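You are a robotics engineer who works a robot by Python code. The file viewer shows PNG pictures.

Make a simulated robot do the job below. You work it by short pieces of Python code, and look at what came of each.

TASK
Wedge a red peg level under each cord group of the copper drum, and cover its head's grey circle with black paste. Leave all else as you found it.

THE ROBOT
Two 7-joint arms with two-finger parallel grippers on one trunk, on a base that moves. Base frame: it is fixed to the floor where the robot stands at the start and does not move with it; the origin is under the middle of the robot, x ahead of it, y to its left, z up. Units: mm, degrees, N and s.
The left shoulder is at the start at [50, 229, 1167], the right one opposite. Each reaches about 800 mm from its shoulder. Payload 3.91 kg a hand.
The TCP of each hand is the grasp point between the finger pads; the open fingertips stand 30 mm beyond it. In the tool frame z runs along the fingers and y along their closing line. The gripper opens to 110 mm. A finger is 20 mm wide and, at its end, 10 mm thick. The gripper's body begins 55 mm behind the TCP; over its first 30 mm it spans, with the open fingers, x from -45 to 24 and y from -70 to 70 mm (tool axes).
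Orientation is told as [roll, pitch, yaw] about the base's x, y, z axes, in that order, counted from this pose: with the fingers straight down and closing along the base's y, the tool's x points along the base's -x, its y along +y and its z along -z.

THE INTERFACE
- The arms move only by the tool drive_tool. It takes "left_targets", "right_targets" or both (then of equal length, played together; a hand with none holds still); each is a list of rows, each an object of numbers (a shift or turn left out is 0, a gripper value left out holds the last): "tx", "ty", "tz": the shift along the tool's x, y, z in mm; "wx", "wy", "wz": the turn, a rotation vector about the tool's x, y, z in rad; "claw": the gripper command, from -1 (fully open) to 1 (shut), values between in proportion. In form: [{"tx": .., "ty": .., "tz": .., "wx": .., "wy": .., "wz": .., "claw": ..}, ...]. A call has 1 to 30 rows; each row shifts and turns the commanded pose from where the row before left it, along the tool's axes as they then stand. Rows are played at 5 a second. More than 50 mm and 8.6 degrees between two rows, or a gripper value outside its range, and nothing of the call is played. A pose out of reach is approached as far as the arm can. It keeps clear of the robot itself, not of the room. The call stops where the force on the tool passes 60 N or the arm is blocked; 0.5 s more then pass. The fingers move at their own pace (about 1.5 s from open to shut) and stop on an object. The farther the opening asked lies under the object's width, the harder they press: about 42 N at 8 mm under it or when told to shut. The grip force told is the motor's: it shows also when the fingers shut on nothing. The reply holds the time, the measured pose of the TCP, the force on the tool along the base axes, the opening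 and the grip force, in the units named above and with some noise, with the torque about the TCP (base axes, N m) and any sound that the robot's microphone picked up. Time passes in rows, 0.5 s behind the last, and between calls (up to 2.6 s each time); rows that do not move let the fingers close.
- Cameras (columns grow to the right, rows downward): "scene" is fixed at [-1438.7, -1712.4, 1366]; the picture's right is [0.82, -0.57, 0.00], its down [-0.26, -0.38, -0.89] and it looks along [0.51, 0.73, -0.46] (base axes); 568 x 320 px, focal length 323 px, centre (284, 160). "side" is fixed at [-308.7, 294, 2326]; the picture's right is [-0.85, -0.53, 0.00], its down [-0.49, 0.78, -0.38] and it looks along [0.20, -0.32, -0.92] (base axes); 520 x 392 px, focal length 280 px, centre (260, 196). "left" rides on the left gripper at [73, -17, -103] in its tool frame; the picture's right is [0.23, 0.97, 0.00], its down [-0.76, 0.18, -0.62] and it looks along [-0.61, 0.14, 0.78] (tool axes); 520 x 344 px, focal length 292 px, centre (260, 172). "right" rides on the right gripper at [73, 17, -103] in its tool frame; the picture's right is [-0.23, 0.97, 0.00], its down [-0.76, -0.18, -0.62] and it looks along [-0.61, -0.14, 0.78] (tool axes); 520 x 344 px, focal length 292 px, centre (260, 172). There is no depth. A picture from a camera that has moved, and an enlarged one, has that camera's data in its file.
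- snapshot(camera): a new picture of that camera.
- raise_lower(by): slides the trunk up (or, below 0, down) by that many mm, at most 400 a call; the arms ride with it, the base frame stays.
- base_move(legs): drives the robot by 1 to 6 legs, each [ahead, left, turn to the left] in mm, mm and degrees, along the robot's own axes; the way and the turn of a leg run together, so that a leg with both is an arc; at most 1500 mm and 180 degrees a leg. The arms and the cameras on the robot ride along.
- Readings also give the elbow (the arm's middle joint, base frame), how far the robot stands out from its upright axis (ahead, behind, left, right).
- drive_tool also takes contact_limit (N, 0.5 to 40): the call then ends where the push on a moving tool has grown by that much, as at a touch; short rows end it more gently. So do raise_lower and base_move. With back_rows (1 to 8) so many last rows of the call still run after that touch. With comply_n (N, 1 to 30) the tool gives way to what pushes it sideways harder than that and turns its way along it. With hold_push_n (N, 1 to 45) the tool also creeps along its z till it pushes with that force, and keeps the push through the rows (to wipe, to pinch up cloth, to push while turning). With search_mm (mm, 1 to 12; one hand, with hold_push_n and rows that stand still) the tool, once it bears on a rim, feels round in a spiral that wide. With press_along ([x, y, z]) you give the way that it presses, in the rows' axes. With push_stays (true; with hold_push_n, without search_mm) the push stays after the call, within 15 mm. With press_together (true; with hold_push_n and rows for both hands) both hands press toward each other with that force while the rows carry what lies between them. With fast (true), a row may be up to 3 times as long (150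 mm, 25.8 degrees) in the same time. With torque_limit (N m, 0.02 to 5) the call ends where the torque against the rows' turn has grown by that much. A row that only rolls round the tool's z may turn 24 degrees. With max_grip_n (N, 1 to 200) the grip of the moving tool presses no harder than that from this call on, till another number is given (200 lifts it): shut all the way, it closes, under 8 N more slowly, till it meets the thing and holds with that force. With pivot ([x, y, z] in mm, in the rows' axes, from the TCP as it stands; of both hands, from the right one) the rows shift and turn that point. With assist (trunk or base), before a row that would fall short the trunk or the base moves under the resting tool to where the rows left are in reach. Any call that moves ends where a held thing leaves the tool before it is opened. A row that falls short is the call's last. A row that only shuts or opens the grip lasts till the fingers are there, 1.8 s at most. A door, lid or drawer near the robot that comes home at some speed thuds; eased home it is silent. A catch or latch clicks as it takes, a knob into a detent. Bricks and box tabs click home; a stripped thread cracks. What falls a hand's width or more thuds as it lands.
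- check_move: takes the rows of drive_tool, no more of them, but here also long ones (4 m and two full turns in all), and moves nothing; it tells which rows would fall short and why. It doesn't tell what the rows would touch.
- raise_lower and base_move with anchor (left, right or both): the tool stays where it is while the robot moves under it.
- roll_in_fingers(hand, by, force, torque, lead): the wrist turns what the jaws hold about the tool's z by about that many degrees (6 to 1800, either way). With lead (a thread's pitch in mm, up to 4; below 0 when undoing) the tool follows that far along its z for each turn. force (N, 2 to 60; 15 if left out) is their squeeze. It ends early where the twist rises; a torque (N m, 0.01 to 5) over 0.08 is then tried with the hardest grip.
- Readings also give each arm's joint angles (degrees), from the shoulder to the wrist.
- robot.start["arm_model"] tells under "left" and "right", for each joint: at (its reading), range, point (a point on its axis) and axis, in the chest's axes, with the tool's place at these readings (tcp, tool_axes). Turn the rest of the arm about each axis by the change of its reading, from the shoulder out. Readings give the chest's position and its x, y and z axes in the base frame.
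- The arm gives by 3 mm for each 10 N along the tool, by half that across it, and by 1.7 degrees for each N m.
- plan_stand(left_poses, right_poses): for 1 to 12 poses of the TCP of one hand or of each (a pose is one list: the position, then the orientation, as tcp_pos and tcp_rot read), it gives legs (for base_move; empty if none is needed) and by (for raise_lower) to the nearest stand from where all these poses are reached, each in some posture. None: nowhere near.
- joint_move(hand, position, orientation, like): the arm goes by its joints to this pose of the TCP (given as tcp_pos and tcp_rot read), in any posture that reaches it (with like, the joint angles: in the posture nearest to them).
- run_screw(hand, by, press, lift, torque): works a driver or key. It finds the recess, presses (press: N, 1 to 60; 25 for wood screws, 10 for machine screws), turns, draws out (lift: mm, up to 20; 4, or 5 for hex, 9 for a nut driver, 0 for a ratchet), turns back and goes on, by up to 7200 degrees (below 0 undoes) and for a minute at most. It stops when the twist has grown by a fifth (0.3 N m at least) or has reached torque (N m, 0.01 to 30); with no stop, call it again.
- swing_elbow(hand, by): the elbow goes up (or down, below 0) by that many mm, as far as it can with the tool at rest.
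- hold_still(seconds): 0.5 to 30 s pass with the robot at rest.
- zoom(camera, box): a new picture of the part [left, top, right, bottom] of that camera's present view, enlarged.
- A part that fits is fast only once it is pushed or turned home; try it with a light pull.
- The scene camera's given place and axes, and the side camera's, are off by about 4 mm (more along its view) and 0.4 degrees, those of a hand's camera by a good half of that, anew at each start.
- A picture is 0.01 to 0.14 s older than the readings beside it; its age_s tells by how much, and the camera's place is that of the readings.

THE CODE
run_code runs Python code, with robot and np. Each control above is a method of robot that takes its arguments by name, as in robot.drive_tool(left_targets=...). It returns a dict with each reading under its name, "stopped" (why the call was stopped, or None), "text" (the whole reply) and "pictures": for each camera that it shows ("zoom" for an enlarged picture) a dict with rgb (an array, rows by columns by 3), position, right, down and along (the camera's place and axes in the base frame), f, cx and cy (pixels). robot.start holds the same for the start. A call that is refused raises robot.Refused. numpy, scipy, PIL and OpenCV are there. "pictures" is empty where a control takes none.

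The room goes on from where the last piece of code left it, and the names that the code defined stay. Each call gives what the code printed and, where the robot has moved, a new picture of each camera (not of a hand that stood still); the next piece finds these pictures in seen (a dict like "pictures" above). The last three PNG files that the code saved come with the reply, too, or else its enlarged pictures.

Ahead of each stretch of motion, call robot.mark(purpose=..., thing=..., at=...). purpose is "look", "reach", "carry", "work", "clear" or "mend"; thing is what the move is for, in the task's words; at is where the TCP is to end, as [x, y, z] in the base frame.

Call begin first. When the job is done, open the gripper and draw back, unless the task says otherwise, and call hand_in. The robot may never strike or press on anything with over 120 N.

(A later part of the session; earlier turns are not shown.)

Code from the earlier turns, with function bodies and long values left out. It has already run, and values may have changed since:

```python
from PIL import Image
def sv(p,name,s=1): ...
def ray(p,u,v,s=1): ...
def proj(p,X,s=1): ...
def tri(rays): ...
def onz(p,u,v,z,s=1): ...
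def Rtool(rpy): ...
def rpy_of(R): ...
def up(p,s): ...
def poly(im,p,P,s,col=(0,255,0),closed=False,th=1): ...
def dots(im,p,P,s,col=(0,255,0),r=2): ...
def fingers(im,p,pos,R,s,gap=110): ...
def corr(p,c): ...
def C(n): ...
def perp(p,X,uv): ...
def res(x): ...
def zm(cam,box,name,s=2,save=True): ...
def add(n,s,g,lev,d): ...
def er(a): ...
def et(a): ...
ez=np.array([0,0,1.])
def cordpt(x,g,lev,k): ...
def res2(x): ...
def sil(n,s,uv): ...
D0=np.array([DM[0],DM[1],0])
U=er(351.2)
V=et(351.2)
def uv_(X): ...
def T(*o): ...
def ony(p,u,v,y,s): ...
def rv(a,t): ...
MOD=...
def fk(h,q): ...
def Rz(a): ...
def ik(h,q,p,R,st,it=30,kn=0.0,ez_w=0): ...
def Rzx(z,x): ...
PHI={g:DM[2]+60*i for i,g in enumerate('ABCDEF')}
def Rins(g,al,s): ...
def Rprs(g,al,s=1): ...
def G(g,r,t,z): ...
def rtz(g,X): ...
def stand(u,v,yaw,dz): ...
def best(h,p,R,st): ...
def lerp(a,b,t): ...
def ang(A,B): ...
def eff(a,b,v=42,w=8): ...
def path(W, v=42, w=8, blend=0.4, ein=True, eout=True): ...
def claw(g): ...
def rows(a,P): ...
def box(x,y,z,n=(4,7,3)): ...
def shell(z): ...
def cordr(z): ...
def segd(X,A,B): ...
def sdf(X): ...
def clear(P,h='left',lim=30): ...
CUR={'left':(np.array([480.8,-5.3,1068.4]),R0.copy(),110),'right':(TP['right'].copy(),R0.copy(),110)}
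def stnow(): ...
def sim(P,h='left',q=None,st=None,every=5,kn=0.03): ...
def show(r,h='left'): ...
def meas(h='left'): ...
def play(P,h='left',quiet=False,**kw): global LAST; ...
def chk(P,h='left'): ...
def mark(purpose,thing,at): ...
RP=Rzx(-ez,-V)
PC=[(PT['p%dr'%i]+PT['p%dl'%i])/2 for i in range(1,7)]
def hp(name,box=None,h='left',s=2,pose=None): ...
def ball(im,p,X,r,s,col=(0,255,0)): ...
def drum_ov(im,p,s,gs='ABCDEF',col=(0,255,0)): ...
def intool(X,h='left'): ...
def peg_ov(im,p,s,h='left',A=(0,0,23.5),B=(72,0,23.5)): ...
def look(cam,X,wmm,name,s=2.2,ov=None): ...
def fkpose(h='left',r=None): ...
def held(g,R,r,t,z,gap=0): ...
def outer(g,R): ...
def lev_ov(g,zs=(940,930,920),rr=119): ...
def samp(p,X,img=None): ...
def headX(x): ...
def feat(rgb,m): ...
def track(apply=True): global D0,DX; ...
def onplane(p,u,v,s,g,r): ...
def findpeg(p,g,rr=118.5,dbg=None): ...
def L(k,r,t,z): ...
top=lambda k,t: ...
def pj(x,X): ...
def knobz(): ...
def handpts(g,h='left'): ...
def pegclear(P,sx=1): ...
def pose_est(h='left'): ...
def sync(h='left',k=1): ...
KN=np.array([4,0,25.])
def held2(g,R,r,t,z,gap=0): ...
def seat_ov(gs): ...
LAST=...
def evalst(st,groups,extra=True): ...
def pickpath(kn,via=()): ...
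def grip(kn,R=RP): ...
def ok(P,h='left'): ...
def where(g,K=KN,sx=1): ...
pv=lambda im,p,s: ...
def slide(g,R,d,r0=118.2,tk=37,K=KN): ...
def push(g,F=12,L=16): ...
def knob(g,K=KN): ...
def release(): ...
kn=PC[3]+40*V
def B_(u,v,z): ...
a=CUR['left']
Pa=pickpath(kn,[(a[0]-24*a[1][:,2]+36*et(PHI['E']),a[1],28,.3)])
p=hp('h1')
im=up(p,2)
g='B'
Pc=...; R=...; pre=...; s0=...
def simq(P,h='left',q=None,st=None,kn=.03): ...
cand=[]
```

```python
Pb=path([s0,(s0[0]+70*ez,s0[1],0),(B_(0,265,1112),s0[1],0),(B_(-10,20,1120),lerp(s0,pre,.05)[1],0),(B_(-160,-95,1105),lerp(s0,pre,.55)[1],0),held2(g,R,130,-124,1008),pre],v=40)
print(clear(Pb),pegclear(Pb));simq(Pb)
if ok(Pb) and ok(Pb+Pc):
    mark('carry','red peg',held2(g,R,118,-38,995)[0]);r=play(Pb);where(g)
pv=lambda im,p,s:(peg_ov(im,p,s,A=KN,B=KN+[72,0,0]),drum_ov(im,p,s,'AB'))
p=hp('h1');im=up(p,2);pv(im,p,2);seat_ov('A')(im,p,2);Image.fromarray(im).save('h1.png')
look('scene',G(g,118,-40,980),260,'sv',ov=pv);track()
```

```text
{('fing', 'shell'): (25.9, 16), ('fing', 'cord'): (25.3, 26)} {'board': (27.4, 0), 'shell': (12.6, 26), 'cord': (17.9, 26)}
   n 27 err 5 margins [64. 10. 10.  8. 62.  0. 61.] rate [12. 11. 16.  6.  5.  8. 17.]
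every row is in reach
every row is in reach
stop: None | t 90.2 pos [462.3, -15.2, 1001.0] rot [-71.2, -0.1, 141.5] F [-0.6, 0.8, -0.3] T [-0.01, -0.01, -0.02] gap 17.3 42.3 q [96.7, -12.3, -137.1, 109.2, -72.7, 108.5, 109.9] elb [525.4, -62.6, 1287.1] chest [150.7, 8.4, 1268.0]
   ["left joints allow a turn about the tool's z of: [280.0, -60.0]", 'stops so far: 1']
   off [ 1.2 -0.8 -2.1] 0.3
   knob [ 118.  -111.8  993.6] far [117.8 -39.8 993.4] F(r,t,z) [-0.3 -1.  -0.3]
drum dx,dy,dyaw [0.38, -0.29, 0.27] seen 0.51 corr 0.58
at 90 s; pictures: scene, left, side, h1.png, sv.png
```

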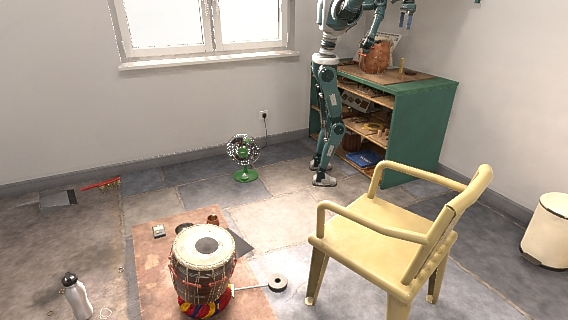

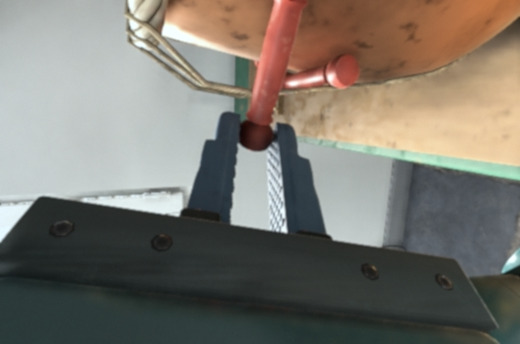

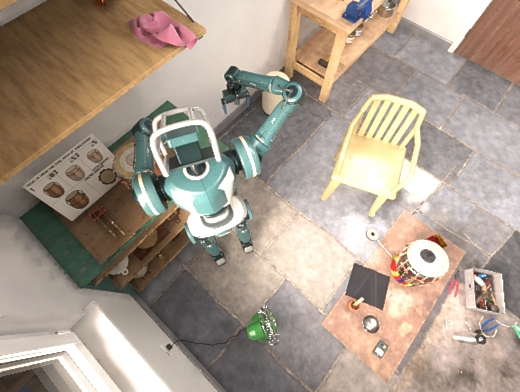

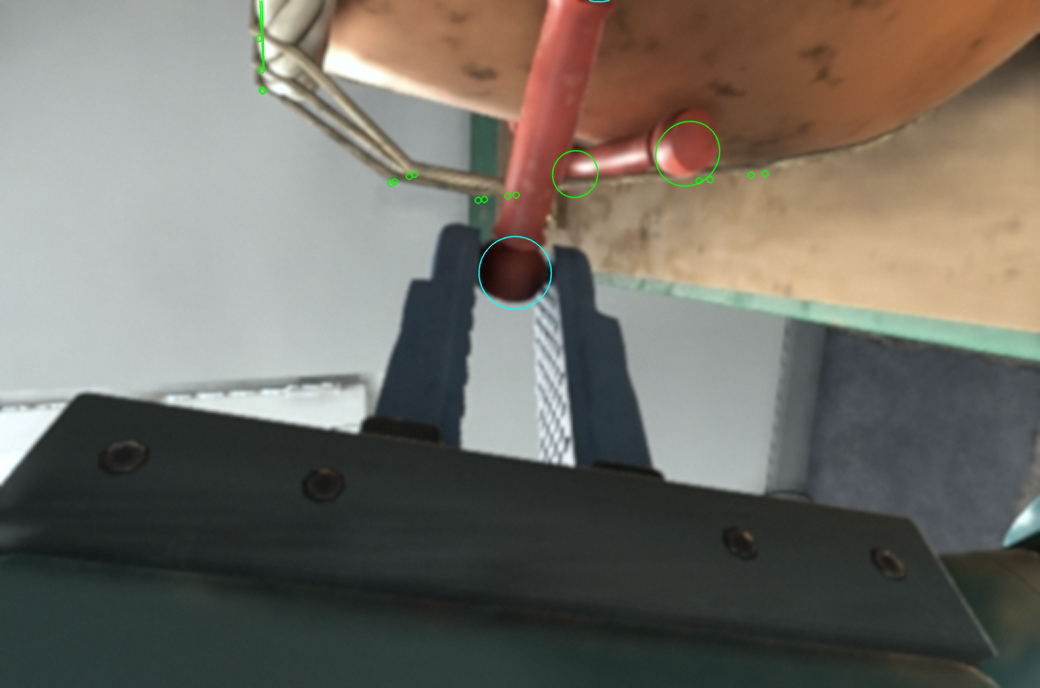

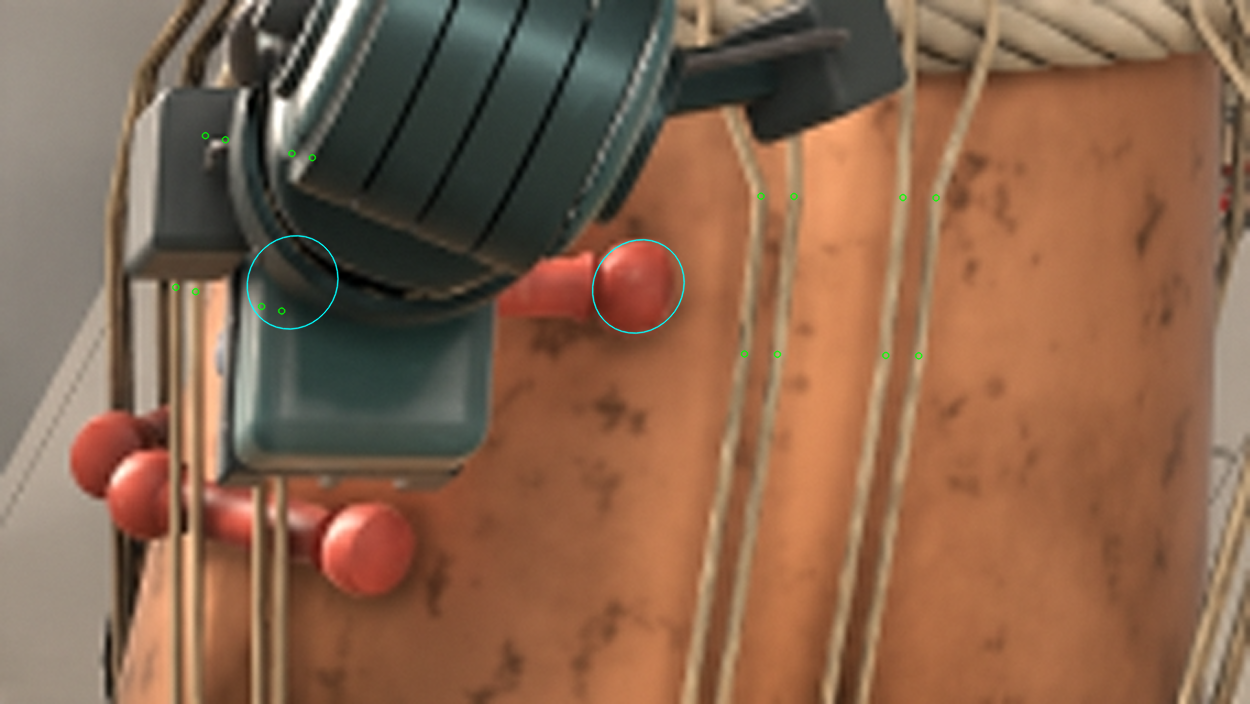

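```python
r=slide(g,R,-1,118,38);where(g)
if r['stopped'] and knob(g)[2]<939:
    r=push(g);where(g)
findpeg(hp('h1'),g,119,dbg='fp');look('scene',G(g,118,0,960),260,'sv',ov=lambda im,p,s:(seat_ov('B')(im,p,s),drum_ov(im,p,s,'AB')))
```

```text
every row is in reach
stop: stopped in row 27 (left hand): the force on the tool changed by as much as was asked; the commanded pose now lies on the row's line, as far along as the tool got | t 96.2 pos [519.3, -62.3, 945.8] rot [-71.1, 0.1, 141.2] F [1.3, 2.4, -1.1] T [0.02, 0.03, 0.07] gap 17.3 41.9 q [89.6, -13.4, -143.5, 89.4, -82.0, 107.3, 95.1] elb [525.0, -64.5, 1248.0] chest [150.8, 8.5, 1267.9]
   ["left joints allow a turn about the tool's z of: [260.0, -70.0]", 'stops so far: 1', "stopped in row 27 (left hand): the force on the tool changed by as much as was asked; the commanded pose now lies on the row's line, as far along as the tool got"]
   off [ 1.3 -0.5 15.7] 0.2
   knob [119.  -37.6 938.4] far [119.2  34.4 938.5] F(r,t,z) [-2.7 -0.5 -1.1]
stop: stopped in row 7 (left hand): the force on the tool changed by as much as was asked; the commanded pose now lies on the row's line, as far along as the tool got | t 98.0 pos [520.2, -62.3, 941.2] rot [-71.5, 0.7, 141.2] F [1.1, 2.1, -1.0] T [0.04, 0.0, 0.16] gap 17.3 42.5 q [86.8, -11.6, -141.5, 88.3, -85.3, 110.3, 95.7] elb [529.0, -59.3, 1234.9] chest [150.6, 8.6, 1268.0]
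   ["left joints allow a turn about the tool's z of: [260.0, -70.0]", 'stops so far: 1', "stopped in row 7 (left hand): the force on the tool changed by as much as was asked; the commanded pose now lies on the row's line, as far along as the tool got"]
   off [ 1.3  0.5 11.4] 0.7
   knob [118.8 -37.  933.7] far [119.   35.  934.5] F(r,t,z) [-2.3 -0.5 -1. ]
peg B knobs(t,z,r) [-36.8 932.1   6.6] [ 22.6 935.5   2.7] mid [ -7.1 933.8] tilt 3.3
at 98 s; pictures: scene, left, side, h1.png, fp.png, sv.png
```

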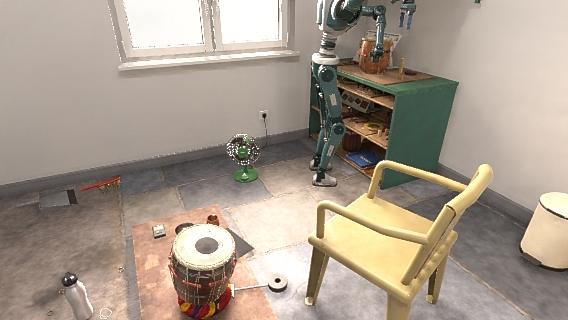

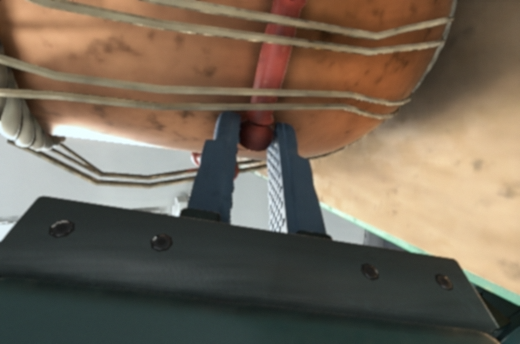

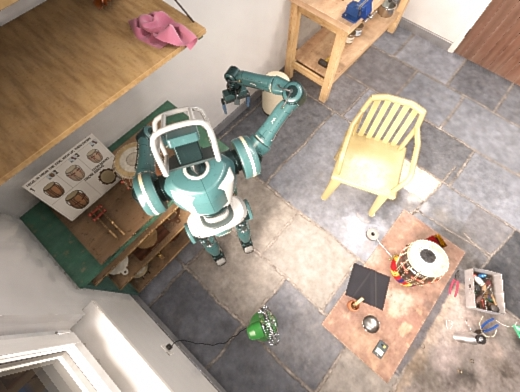

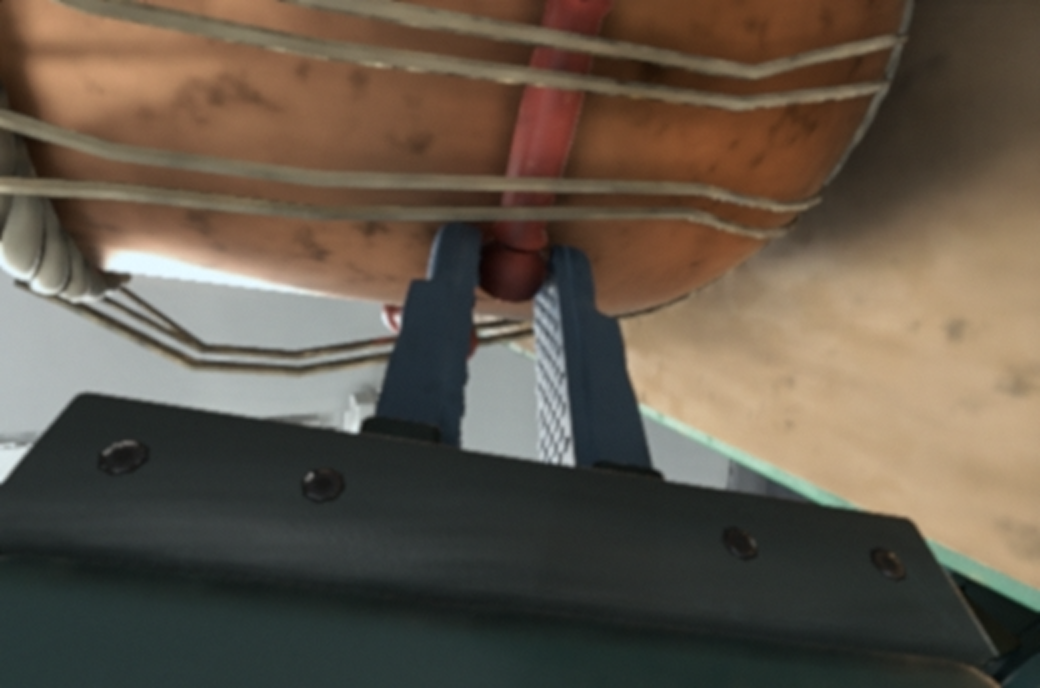

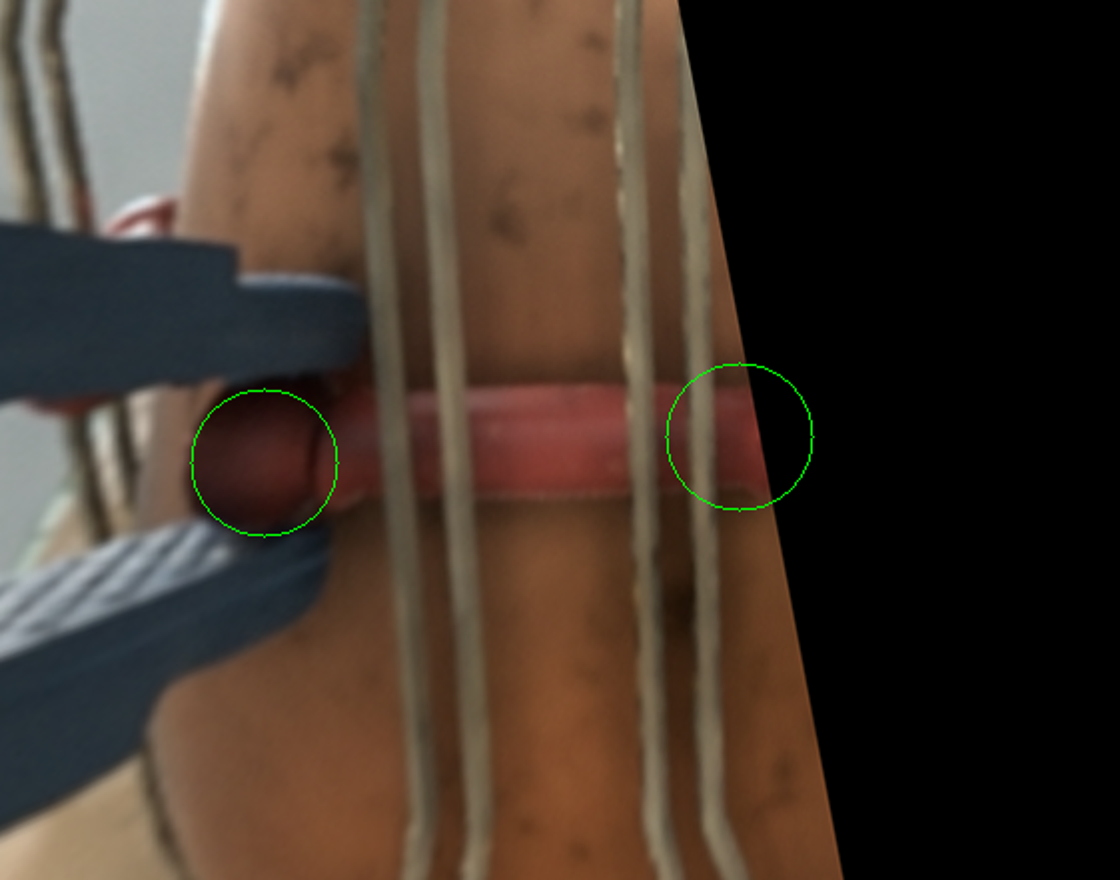

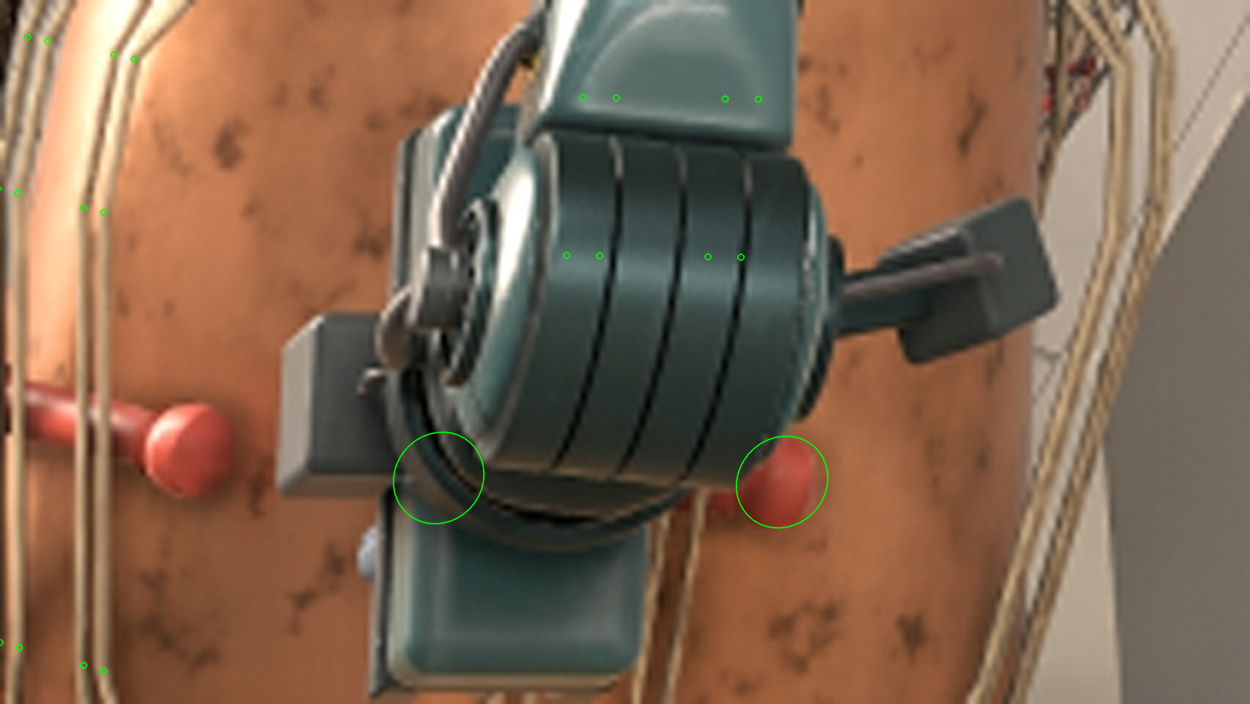

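```python
release()
kn=PC[4]-40*V;a=CUR['left'];mark('reach','red peg',kn+25*ez);e_=(kn,RP,32)
Pa=pickpath(kn,[(a[0]-30*a[1][:,2]-22*et(PHI['B']),a[1],28,.3),(B_(-115,-100,1110),lerp(a,e_,.55)[1],32),(B_(-5,30,1118),lerp(a,e_,.97)[1],32),(B_(35,250,1085),RP,32)]);print(len(Pa),clear(Pa[2:]));simq(Pa)
if ok(Pa) and min(v[0] for v in clear(Pa[2:]).values())>12:
    r=play(Pa)
    if not r['stopped']: r=grip(kn)
KT=np.array([-4,0,25.])
p=hp('h1');im=up(p,2);peg_ov(im,p,2,A=KT,B=KT-[72,0,0]);Image.fromarray(im).save('h1.png')
look('scene',G(g,118,0,960),300,'sv',ov=lambda im,p,s:(seat_ov('AB')(im,p,s),drum_ov(im,p,s,'AB')));track()
```

```text
stop: None | t 99.0 pos [516.8, -62.8, 941.3] rot [-70.9, 0.1, 141.1] F [-0.1, -0.7, 0.6] T [0.01, -0.02, 0.0] gap 28.2 0.1 q [86.9, -11.5, -141.1, 88.5, -85.2, 110.1, 95.3] elb [529.4, -59.8, 1237.4] chest [150.6, 8.4, 1268.2]
   ['left_mean force: [-0.13, 0.44, -0.17]', 'right_mean force: [-0.3, -0.19, -0.25]', "left joints allow a turn about the tool's z of: [260.0, -70.0]", 'stops so far: 1']
   off [-3.4 -0.5 -0.9] 0.9
26 {('fing', 'cord'): (12.0, 2), ('fing', 'shell'): (16.4, 3), ('fing', 'board'): (14.9, 23)}
   n 26 err 0 margins [49. 10.  6. 12. 71.  3. 74.] rate [ 6. 12.  4.  9.  3.  8. 17.]
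every row is in reach
drum dx,dy,dyaw [0.35, -0.31, 0.22] seen 0.58 corr 0.59
at 99 s; pictures: scene, left, side, h1.png, sv.png
```

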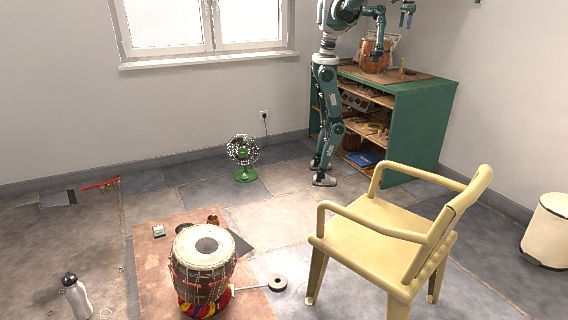

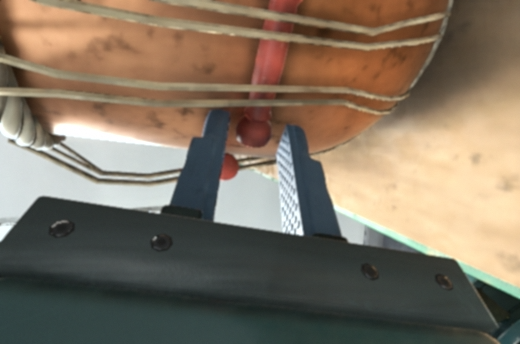

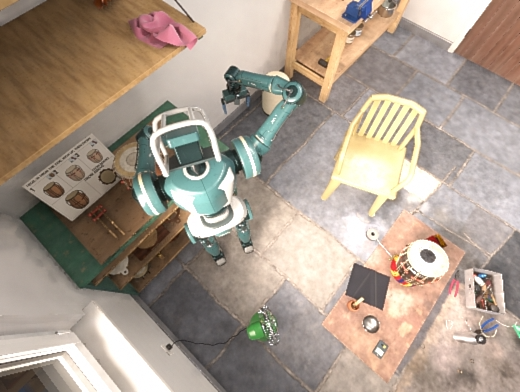

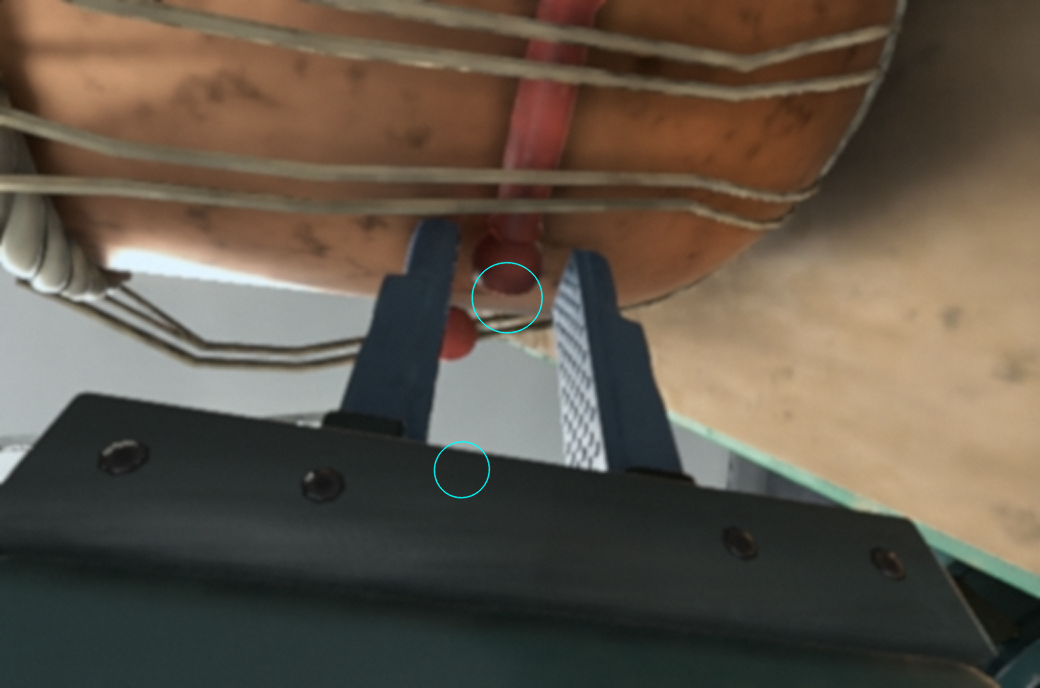

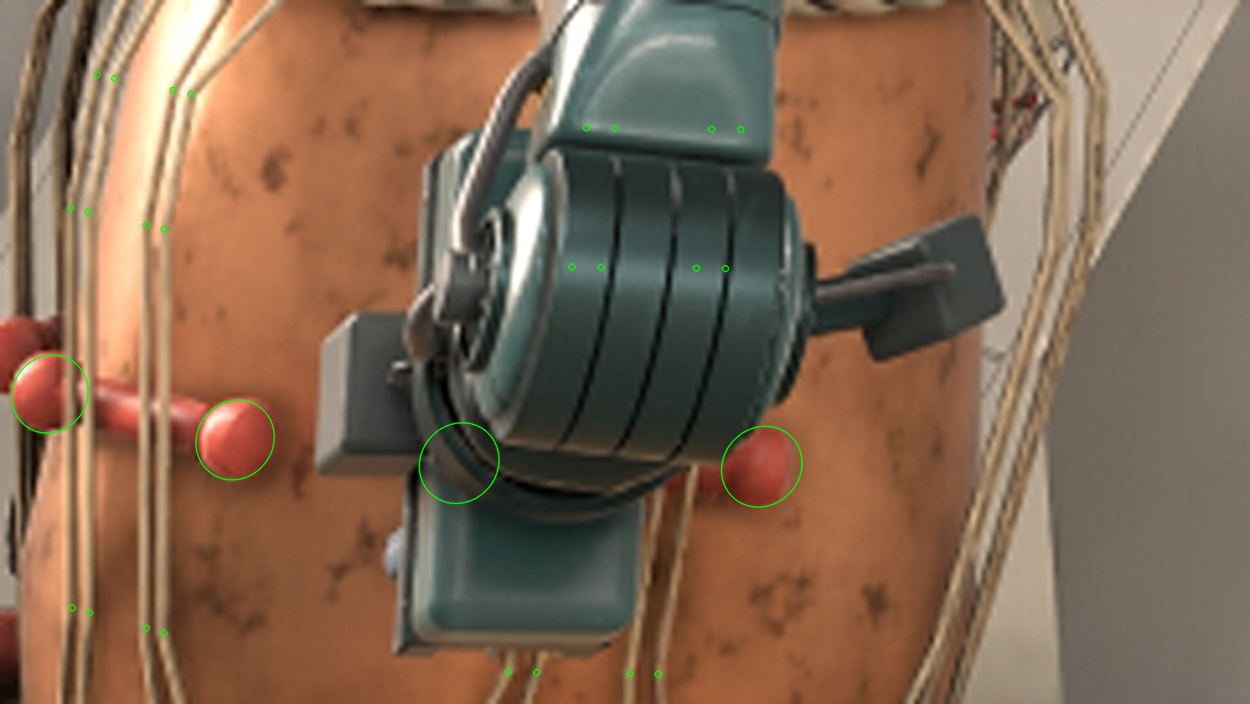

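```python
Pa=pickpath(kn,[(a[0]-40*a[1][:,2]-25*et(PHI['B']),a[1],28,.3),(B_(-125,-105,1110),lerp(a,e_,.55)[1],32),(B_(-5,30,1118),lerp(a,e_,.97)[1],32),(B_(35,250,1085),RP,32)]);print(len(Pa),clear(Pa[2:]));simq(Pa)
if ok(Pa) and min(v[0] for v in clear(Pa[2:]).values())>12:
    r=play(Pa)
    if not r['stopped']: r=grip(kn)
p=hp('h1');im=up(p,2);peg_ov(im,p,2,A=KT,B=KT-[72,0,0]);Image.fromarray(im).save('h1.png')
look('scene',G(g,118,0,960),300,'sv',ov=lambda im,p,s:(seat_ov('AB')(im,p,s),drum_ov(im,p,s,'AB')));track()
print(intool(PC[4]-36*V),intool(PC[4]+36*V))
```

```text
27 {('fing', 'cord'): (22.4, 2), ('fing', 'shell'): (24.7, 7), ('fing', 'board'): (14.9, 24)}
   n 27 err 0 margins [49.  9.  6. 11. 71.  1. 73.] rate [ 6. 12.  4.  9.  3.  8. 16.]
every row is in reach
stop: None | t 104.8 pos [734.2, 310.9, 835.2] rot [0.0, -0.1, 81.3] F [-0.2, -0.3, -0.7] T [0.01, 0.03, 0.01] gap 31.5 0.1 q [76.9, 81.3, -124.1, 78.4, -80.6, 43.6, -71.3] elb [540.2, 392.4, 1241.1] chest [151.8, 7.8, 1266.9]
   ["left joints allow a turn about the tool's z of: [100.0, -240.0]", 'stops so far: 1']
   off [ 2.3 -2.3 -0.7] 0.1
  grip err [-1.9  1.8 -0.1]
stop: None | t 105.6 pos [732.4, 314.2, 837.0] rot [0.0, -0.1, 81.3] F [-0.8, -0.5, 1.4] T [0.02, -0.02, 0.01] gap 17.3 42.2 q [76.8, 81.6, -124.2, 78.5, -80.6, 43.5, -71.5] elb [539.6, 390.0, 1243.3] chest [151.7, 7.9, 1266.9]
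   ["left joints allow a turn about the tool's z of: [100.0, -240.0]", 'stops so far: 1']
   off [0.5 1.  1.1] 0.1
drum dx,dy,dyaw [0.28, -0.33, 0.21] seen 0.97 corr 0.95
[-3.2 -0.  25.4] [-75.2  -0.1  25.5]
at 106 s; pictures: scene, left, side, h1.png, sv.png
```

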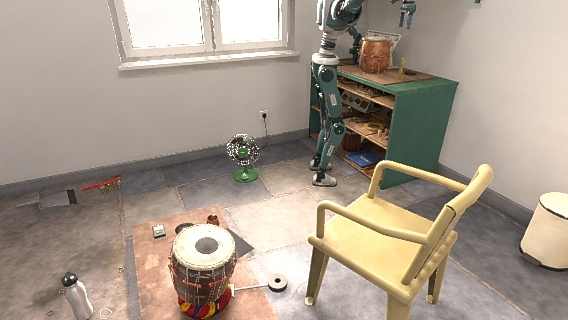

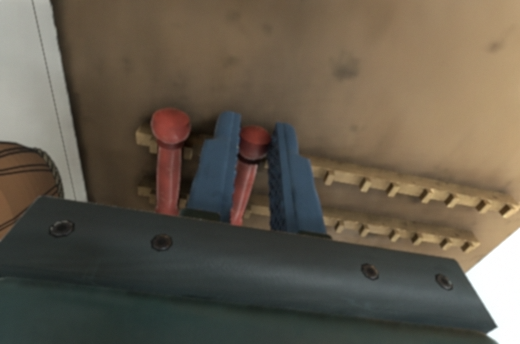

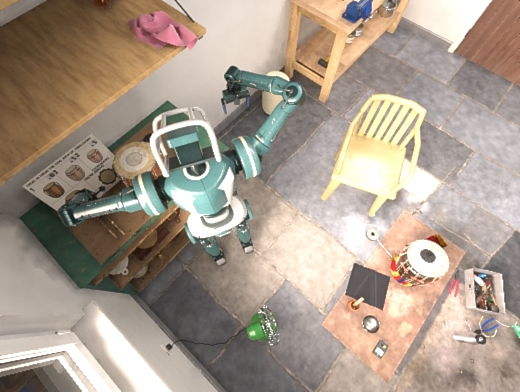

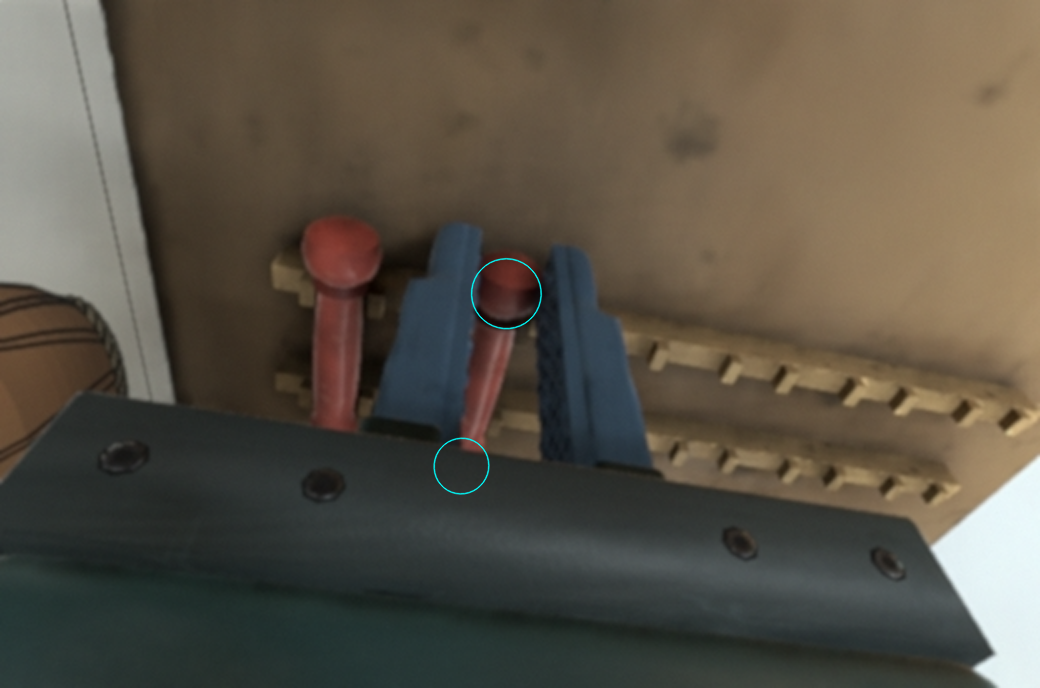

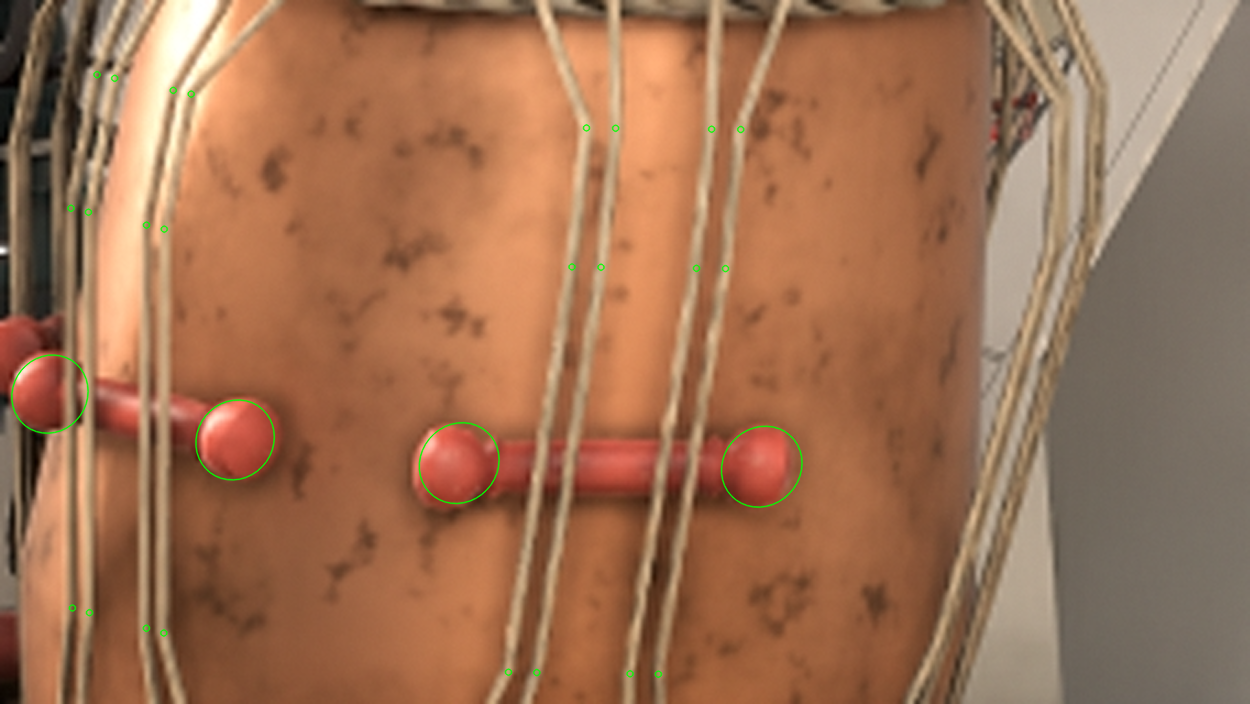

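```python
KT=np.array([-3.2,0,25.3])
def heldK(g,R,r,t,z,K,gap=0): return (G(g,r,t,z)-R@K,R,gap)
def swing(g,a,d,ap,hr=152,hz=968):
    R=a[1];o=outer(g,R);Rq=Rprs(g,ap);e_=(a[0],Rq,0)
    return path([a,(a[0]+3*o-24*R[:,2],R,28),held(g,lerp(a,e_,.3)[1],174,d*30,972,44),held(g,lerp(a,e_,.75)[1],170,d*8,975,80),held(g,Rq,hr,d*2,hz,108)],v=25)
s0=CUR['left'];top_=(B_(35,235,1118),RP,0)
P0=path([s0,(s0[0]+70*ez,s0[1],0),top_],v=40);print(clear(P0),pegclear(P0,-1));q0=simq(P0)
for sp in[(-486,-70,-48,100),(-486,-70,-54,100)]:
    st=stand(*sp);s1=stnow();dR=Rz(st[2]-s1[2]);c1=(np.r_[st[:2],0]+dR@(top_[0]-np.r_[s1[:2],0]),dR@RP,0);print(sp,uv_(c1[0]))
    R=Rins('D',44,-1);R2=Rins('D',52,-1);pre=heldK('D',R,118,-112,995,KT)
    P1=path([c1,heldK('D',lerp(c1,pre,.55)[1],130,-122,1090,KT),pre],v=40);print(clear(P1),pegclear(P1,-1));q=simq(P1,q=q0,st=st)
    P2=path([pre,heldK('D',R,118,-40,995,KT)+(.1,),heldK('D',R2,121,-40,948,KT)],v=10);print(clear(P2));q=simq(P2,q=q,st=st)
    P3=swing('D',P2[-1],-1,38);P3+=path([P3[-1],held('D',Rprs('D',38),119,0,936,108),held('D',Rprs('D',38),119,0,922,88)],v=15);print(clear(P3[2:]));q=simq(P3,q=q,st=st)
    k6=PC[5]+40*V;a=P3[-1]
    P4=path([a,held('D',a[1],165,0,995,108),(B_(150,90,1115),lerp(a,top_,.5)[1],60),(B_(95,330,1000),RP,32),(k6+70*ez,RP,32),(k6+25*ez,RP,32)]);print(clear(P4[3:]));q=simq(P4,q=q,st=st);print(q)
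    R=Rins('C',50,1);R2=Rins('C',54,1);pre=held2('C',R,118,-112,995);a=P4[-1]
    P5=path([a,(k6+90*ez,RP,0),(B_(75,265,1112),RP,0),(B_(20,-20,1120),lerp(a,pre,.5)[1],0),held2('C',lerp(a,pre,.85)[1],125,-122,1075),pre]);print(clear(P5),pegclear(P5));q=simq(P5,q=q,st=st)
    P6=path([pre,held2('C',R,118,-40,995)+(.1,),held2('C',R2,121,-40,948)],v=10);print(clear(P6));q=simq(P6,q=q,st=st)
    P7=swing('C',P6[-1],-1,40);P7+=path([P7[-1],held('C',Rprs('C',40),119,0,936,108),held('C',Rprs('C',40),119,0,922,88)],v=15);print(clear(P7[2:]));q=simq(P7,q=q,st=st)
```

```text
{} {'board': (27.3, 0)}
   n 10 err 0 margins [ 81.  49.  23.  38.  72.  18. 100.] rate [2. 4. 5. 5. 3. 7. 2.]
(-486, -70, -48, 100) [ 115.4   28.2 1118. ]
{('fing', 'cord'): (19.0, 8)} {'shell': (12.2, 8), 'cord': (13.7, 6)}
   n 9 err 0 margins [ 81.  50.  55.  38.  76.   4. 116.] rate [ 4.  9.  2. 11.  5.  3.  4.]
{('fing', 'cord'): (7.3, 8), ('fing', 'shell'): (1.8, 13)}
   n 15 err 17 margins [ 91.  68.  44.  15. 105.   0. 100.] rate [2. 3. 1. 6. 1. 2. 3.]
{('fing', 'shell'): (2.5, 20), ('fing', 'cord'): (12.9, 0), ('wrist', 'wall'): (13.5, 3), ('body', 'sheet'): (7.0, 9), ('wrist', 'sheet'): (16.1, 20), ('fing', 'sheet'): (21.8, 8), ('cam', 'sheet'): (5.7, 18), ('body', 'cord'): (3.8, 20), ('body', 'shell'): (27.2, 18)}
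   n 23 err 39 margins [ 88.  61.  35.   0. 106.   0.  93.] rate [ 3.  7.  1. 15.  1.  4. 14.]
{('fing', 'cord'): (11.7, 1), ('cam', 'sheet'): (16.0, 0), ('fing', 'shell'): (14.2, 2), ('fing', 'board'): (14.4, 17)}
   n 21 err 0 margins [55. 23.  0. 42. 73.  3. 72.] rate [ 7.  6. 10.  7.  4.  7. 12.]
[ 115.3  118.1 -146.6   57.3  -81.1   55.3  -99.7]
{('fing', 'board'): (25.7, 0), ('fing', 'shell'): (18.5, 18), ('fing', 'cord'): (20.0, 24)} {'board': (22.9, 0), 'shell': (12.4, 24), 'cord': (16.4, 22)}
   n 25 err 57 margins [55. 17.  0. 18. 70.  0. 55.] rate [17. 12. 20.  8.  7. 10. 17.]
{('fing', 'cord'): (8.9, 7), ('fing', 'shell'): (2.3, 13), ('body', 'brush'): (29.4, 13)}
   n 14 err 0 margins [77. 58. 25. 60. 99.  5. 55.] rate [2. 1. 0. 2. 1. 0. 2.]
{('fing', 'shell'): (2.6, 20), ('fing', 'cord'): (4.3, 1), ('body', 'cord'): (6.3, 20)}
   n 23 err 0 margins [82. 52. 25. 48. 87.  1. 71.] rate [1. 2. 1. 3. 1. 1. 9.]
(-486, -70, -54, 100) [ 122.4  -35.2 1118. ]
{('fing', 'cord'): (19.0, 8)} {'shell': (12.2, 8), 'cord': (13.9, 6)}
   n 9 err 0 margins [ 81.  50.  56.  38.  76.   6. 116.] rate [4. 7. 2. 9. 5. 3. 3.]
{('fing', 'cord'): (7.3, 8), ('fing', 'shell'): (1.8, 13)}
   n 15 err 0 margins [ 94.  74.  49.  31. 107.   1. 106.] rate [2. 2. 1. 4. 1. 1. 2.]
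{('fing', 'shell'): (2.5, 20), ('fing', 'cord'): (12.9, 0), ('wrist', 'wall'): (13.5, 3), ('body', 'sheet'): (7.0, 9), ('wrist', 'sheet'): (16.1, 20), ('fing', 'sheet'): (21.8, 8), ('cam', 'sheet'): (5.7, 18), ('body', 'cord'): (3.8, 20), ('body', 'shell'): (27.2, 18)}
   n 23 err 1256 margins [ 0.  0.  0.  0. 38.  0.  0.] rate [53. 50. 57. 36. 56. 57. 54.]
{('fing', 'cord'): (11.7, 1), ('cam', 'sheet'): (16.0, 0), ('fing', 'shell'): (14.2, 2), ('fing', 'board'): (14.4, 17)}
   n 21 err 627 margins [67. 21.  0. 44. 78.  0.  0.] rate [ 11.  15.  12.  15.  15.  15. 138.]
[ 103.2  118.9 -147.    54.5  -63.1   48.4 -107.4]
{('fing', 'board'): (25.7, 0), ('fing', 'shell'): (18.5, 18), ('fing', 'cord'): (20.0, 24)} {'board': (22.9, 0), 'shell': (12.4, 24), 'cord': (16.4, 22)}
   n 25 err 23 margins [ 0.  0.  0. 15. 84. 21. 65.] rate [17.  7. 18.  8.  7.  8. 18.]
{('fing', 'cord'): (8.9, 7), ('fing', 'shell'): (2.3, 13), ('body', 'brush'): (29.4, 13)}
   n 14 err 87 margins [  0.   0. 121.  57. 123.  24.  65.] rate [0. 1. 1. 2. 1. 0. 2.]
{('fing', 'shell'): (2.6, 20), ('fing', 'cord'): (4.3, 1), ('body', 'cord'): (6.3, 20)}
   n 23 err 95 margins [  0.   0. 126.  62. 122.  19.  81.] rate [0. 1. 1. 3. 1. 2. 8.]
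at 106 s; pictures: none, as the robot has not moved
```

```python
def swing(g,a,d,s,ap,am=27,hr=140,hz=968):
    R=a[1];o=outer(g,R);Rq=Rprs(g,ap);A=(a[0],Rins(g,am+6,s),0);Bq=(a[0],Rprs(g,am),0)
    return path([a,(a[0]+2*o-22*R[:,2]+d*3*et(PHI[g]),lerp(a,A,.45)[1],26,.3),held(g,lerp(A,Bq,.3)[1],166,d*34,985,34),held(g,lerp(A,Bq,.75)[1],168,d*14,985,70),held(g,lerp(A,Bq,1)[1],156,d*3,982,100),held(g,Rq,hr,d*2,hz,108)],v=25)
for sp in[(-486,-70,-50,100),(-486,-70,-55,100)]:
    st=stand(*sp);s1=stnow();dR=Rz(st[2]-s1[2]);c1=(np.r_[st[:2],0]+dR@(top_[0]-np.r_[s1[:2],0]),dR@RP,0);print(sp,uv_(c1[0]))
    R=Rins('D',42,-1);R2=Rins('D',49,-1);pre=heldK('D',R,118,-112,995,KT)
    P1=path([c1,heldK('D',lerp(c1,pre,.55)[1],130,-126,1090,KT),pre],v=40);print(clear(P1),pegclear(P1,-1));q=simq(P1,q=q0,st=st)
    P2=path([pre,heldK('D',R,118,-40,995,KT)+(.1,),heldK('D',R2,121,-40,948,KT)],v=10);print(clear(P2));q=simq(P2,q=q,st=st)
    P3=swing('D',P2[-1],-1,-1,34);P3+=path([P3[-1],held('D',Rprs('D',37),119,0,936,108),held('D',Rprs('D',37),119,0,930,88)],v=15);print(clear(P3[2:-4]),clear(P3[-4:]));q=simq(P3,q=q,st=st)
    k6=PC[5]-40*V;a=P3[-1]
    P4=path([a,held('D',Rprs('D',28),165,0,1005,108),(B_(160,70,1118),lerp(a,top_,.4)[1],60),(B_(95,270,1050),RP,32),(k6+70*ez,RP,32),(k6+25*ez,RP,32)]);print(clear(P4[3:]));q=simq(P4,q=q,st=st,kn=.1);print(q)
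    R=Rins('C',50,-1);R2=Rins('C',54,-1);pre=heldK('C',R,118,-112,995,KT);a=P4[-1]
    P5=path([a,(k6+90*ez,RP,0),(B_(75,225,1115),RP,0),(B_(20,-20,1120),lerp(a,pre,.3)[1],0),heldK('C',lerp(a,pre,.8)[1],128,-122,1085,KT),pre]);print(clear(P5),pegclear(P5,-1));q=simq(P5,q=q,st=st,kn=.1)
    P6=path([pre,heldK('C',R,118,-40,995,KT)+(.1,),heldK('C',R2,121,-40,948,KT)],v=10);print(clear(P6));q=simq(P6,q=q,st=st)
    P7=swing('C',P6[-1],-1,-1,38,32);P7+=path([P7[-1],held('C',Rprs('C',40),119,0,936,108),held('C',Rprs('C',40),119,0,930,88)],v=15);print(clear(P7[2:-4]));q=simq(P7,q=q,st=st)
```

```text
(-486, -70, -50, 100) [ 118.5    7.1 1118. ]
{('fing', 'cord'): (18.7, 8)} {'shell': (12.2, 8), 'cord': (14.8, 6)}
   n 9 err 0 margins [ 81.  50.  56.  38.  76.   7. 116.] rate [ 3.  8.  2. 10.  4.  3.  4.]
{('fing', 'cord'): (6.7, 8), ('fing', 'shell'): (1.2, 14), ('body', 'cord'): (28.3, 14)}
   n 15 err 0 margins [ 92.  79.  48.  32. 104.   3. 108.] rate [1. 2. 1. 4. 1. 1. 2.]
{('fing', 'shell'): (20.2, 15), ('fing', 'cord'): (15.3, 1), ('cam', 'sheet'): (6.6, 15), ('body', 'cord'): (28.5, 15)} {('fing', 'shell'): (3.4, 3), ('body', 'shell'): (24.3, 1), ('body', 'cord'): (7.2, 3), ('cam', 'sheet'): (5.3, 1), ('wrist', 'sheet'): (23.2, 3), ('fing', 'cord'): (24.5, 3)}
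   n 22 err 0 margins [ 87.  72.  46.  32.  97.   3. 108.] rate [3. 3. 0. 4. 3. 3. 9.]
{('fing', 'cord'): (19.5, 0), ('fing', 'shell'): (23.2, 1), ('fing', 'board'): (14.4, 16)}
   n 20 err 0 margins [80. 22. 19. 48. 78.  2. 76.] rate [ 6.  6.  8.  5.  9.  9. 12.]
[  57.3  100.6 -127.4   74.   -44.5   29.6  -96.4]
{('fing', 'board'): (25.6, 0), ('fing', 'shell'): (25.4, 15), ('fing', 'cord'): (20.2, 21)} {'board': (22.8, 0), 'shell': (9.2, 19), 'cord': (11.3, 19)}
   n 22 err 53 margins [  0.   0.  20.  26. 101.  21.  76.] rate [20.  8. 19.  6.  7.  6.  7.]
{('fing', 'cord'): (8.1, 7), ('fing', 'shell'): (2.3, 13)}
   n 14 err 111 margins [  0.   0. 115.  61. 121.  20.  84.] rate [0. 0. 1. 2. 1. 0. 2.]
{('fing', 'shell'): (20.3, 15), ('fing', 'cord'): (15.5, 1)}
   n 22 err 106 margins [  0.   0. 123.  67. 119.  21.  84.] rate [0. 1. 1. 1. 1. 2. 8.]
(-486, -70, -55, 100) [ 122.9  -45.8 1118. ]
{('fing', 'cord'): (18.7, 8)} {'shell': (12.2, 8), 'cord': (15.0, 6)}
   n 9 err 0 margins [ 81.  50.  56.  38.  76.   7. 116.] rate [4. 6. 2. 8. 5. 3. 3.]
{('fing', 'cord'): (6.7, 8), ('fing', 'shell'): (1.2, 14), ('body', 'cord'): (28.3, 14)}
   n 15 err 0 margins [ 95.  71.  51.  40. 106.   6. 109.] rate [1. 2. 1. 4. 1. 1. 2.]
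{('fing', 'shell'): (20.2, 15), ('fing', 'cord'): (15.3, 1), ('cam', 'sheet'): (6.6, 15), ('body', 'cord'): (28.5, 15)} {('fing', 'shell'): (3.4, 3), ('body', 'shell'): (24.3, 1), ('body', 'cord'): (7.2, 3), ('cam', 'sheet'): (5.3, 1), ('wrist', 'sheet'): (23.2, 3), ('fing', 'cord'): (24.5, 3)}
   n 22 err 0 margins [ 92.  63.  51.  40.  96.   6. 109.] rate [3. 2. 1. 3. 3. 3. 9.]
{('fing', 'cord'): (19.5, 0), ('fing', 'shell'): (23.2, 1), ('fing', 'board'): (14.4, 16)}
   n 20 err 0 margins [93. 16.  4. 48. 84.  3. 76.] rate [ 6.  6.  9.  5.  5.  8. 12.]
[  76.7  109.3 -143.1   72.8  -50.3   32.3  -96.3]
{('fing', 'board'): (25.6, 0), ('fing', 'shell'): (25.4, 15), ('fing', 'cord'): (20.2, 21)} {'board': (22.8, 0), 'shell': (9.2, 19), 'cord': (11.3, 19)}
   n 22 err 19 margins [  0.   0.   4.  23. 103.  23.  76.] rate [21.  9. 21.  6.  7.  6.  7.]
{('fing', 'cord'): (8.1, 7), ('fing', 'shell'): (2.3, 13)}
   n 14 err 82 margins [  0.   0. 121.  56. 122.  24.  83.] rate [0. 2. 2. 2. 2. 1. 2.]
{('fing', 'shell'): (20.3, 15), ('fing', 'cord'): (15.5, 1)}
   n 22 err 76 margins [  0.   0. 131.  63. 119.  25.  83.] rate [3. 1. 1. 1. 1. 2. 8.]
at 106 s; pictures: none, as the robot has not moved
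```

```python
g='D';R=Rins('D',42,-1)
mark('carry','red peg',heldK(g,R,118,-40,995,KT)[0])
st=stand(-487,-72,-51,100);s1=stnow();th=st[2]-s1[2]
v=Rz(-s1[2]-th/2)@np.r_[st[:2]-s1[:2],0]/(np.sin(np.radians(th/2))/np.radians(th/2));print(v,th)
if ok(P0):
    r=play(P0)
    if not r['stopped'] and r['left_tcp_pos'][2]>1110:
        LAST=robot.base_move(legs=[[float(v[0]),float(v[1]),float(th)]]);show(LAST);print(LAST['robot x, y, heading'],uv_(LAST['chest position']));sync();print(uv_(CUR['left'][0]))
p=hp('h1');im=up(p,2);peg_ov(im,p,2,A=KT,B=KT-[72,0,0]);drum_ov(im,p,2);Image.fromarray(im).save('h1.png');track()
```

```text
[-16.8  10.4   0. ] -26.0
every row is in reach
stop: None | t 108.0 pos [710.0, 251.7, 1117.8] rot [0.0, -0.1, 81.3] F [0.3, 0.3, 0.0] T [-0.03, -0.01, 0.01] gap 17.3 41.9 q [95.8, 97.1, -87.4, 106.0, -88.4, 98.2, -56.0] elb [474.2, 438.8, 1265.5] chest [151.6, 7.9, 1266.9]
   ["left joints allow a turn about the tool's z of: [110.0, -220.0]", 'stops so far: 1']
   off [-0.7  1.1 -0.2] 0.1
stop: None | t 109.8 pos [757.1, 7.0, 1117.4] rot [0.0, -0.1, 55.9] F [-0.5, 0.3, 0.2] T [-0.01, 0.02, -0.03] gap 17.3 42.0 q [95.7, 97.1, -87.5, 106.0, -88.5, 98.1, -56.1] elb [626.3, 274.9, 1267.4] chest [148.4, 27.0, 1267.0]
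   ['stops so far: 1']
[149.0, 25.5, -59.4] [-486.4  -72.  1267. ]
[ 117.8    1.9 1117.9]
drum dx,dy,dyaw [0.28, -0.31, 0.19] seen 0.63 corr 0.95
at 110 s; pictures: scene, right, left, side, h1.png
```

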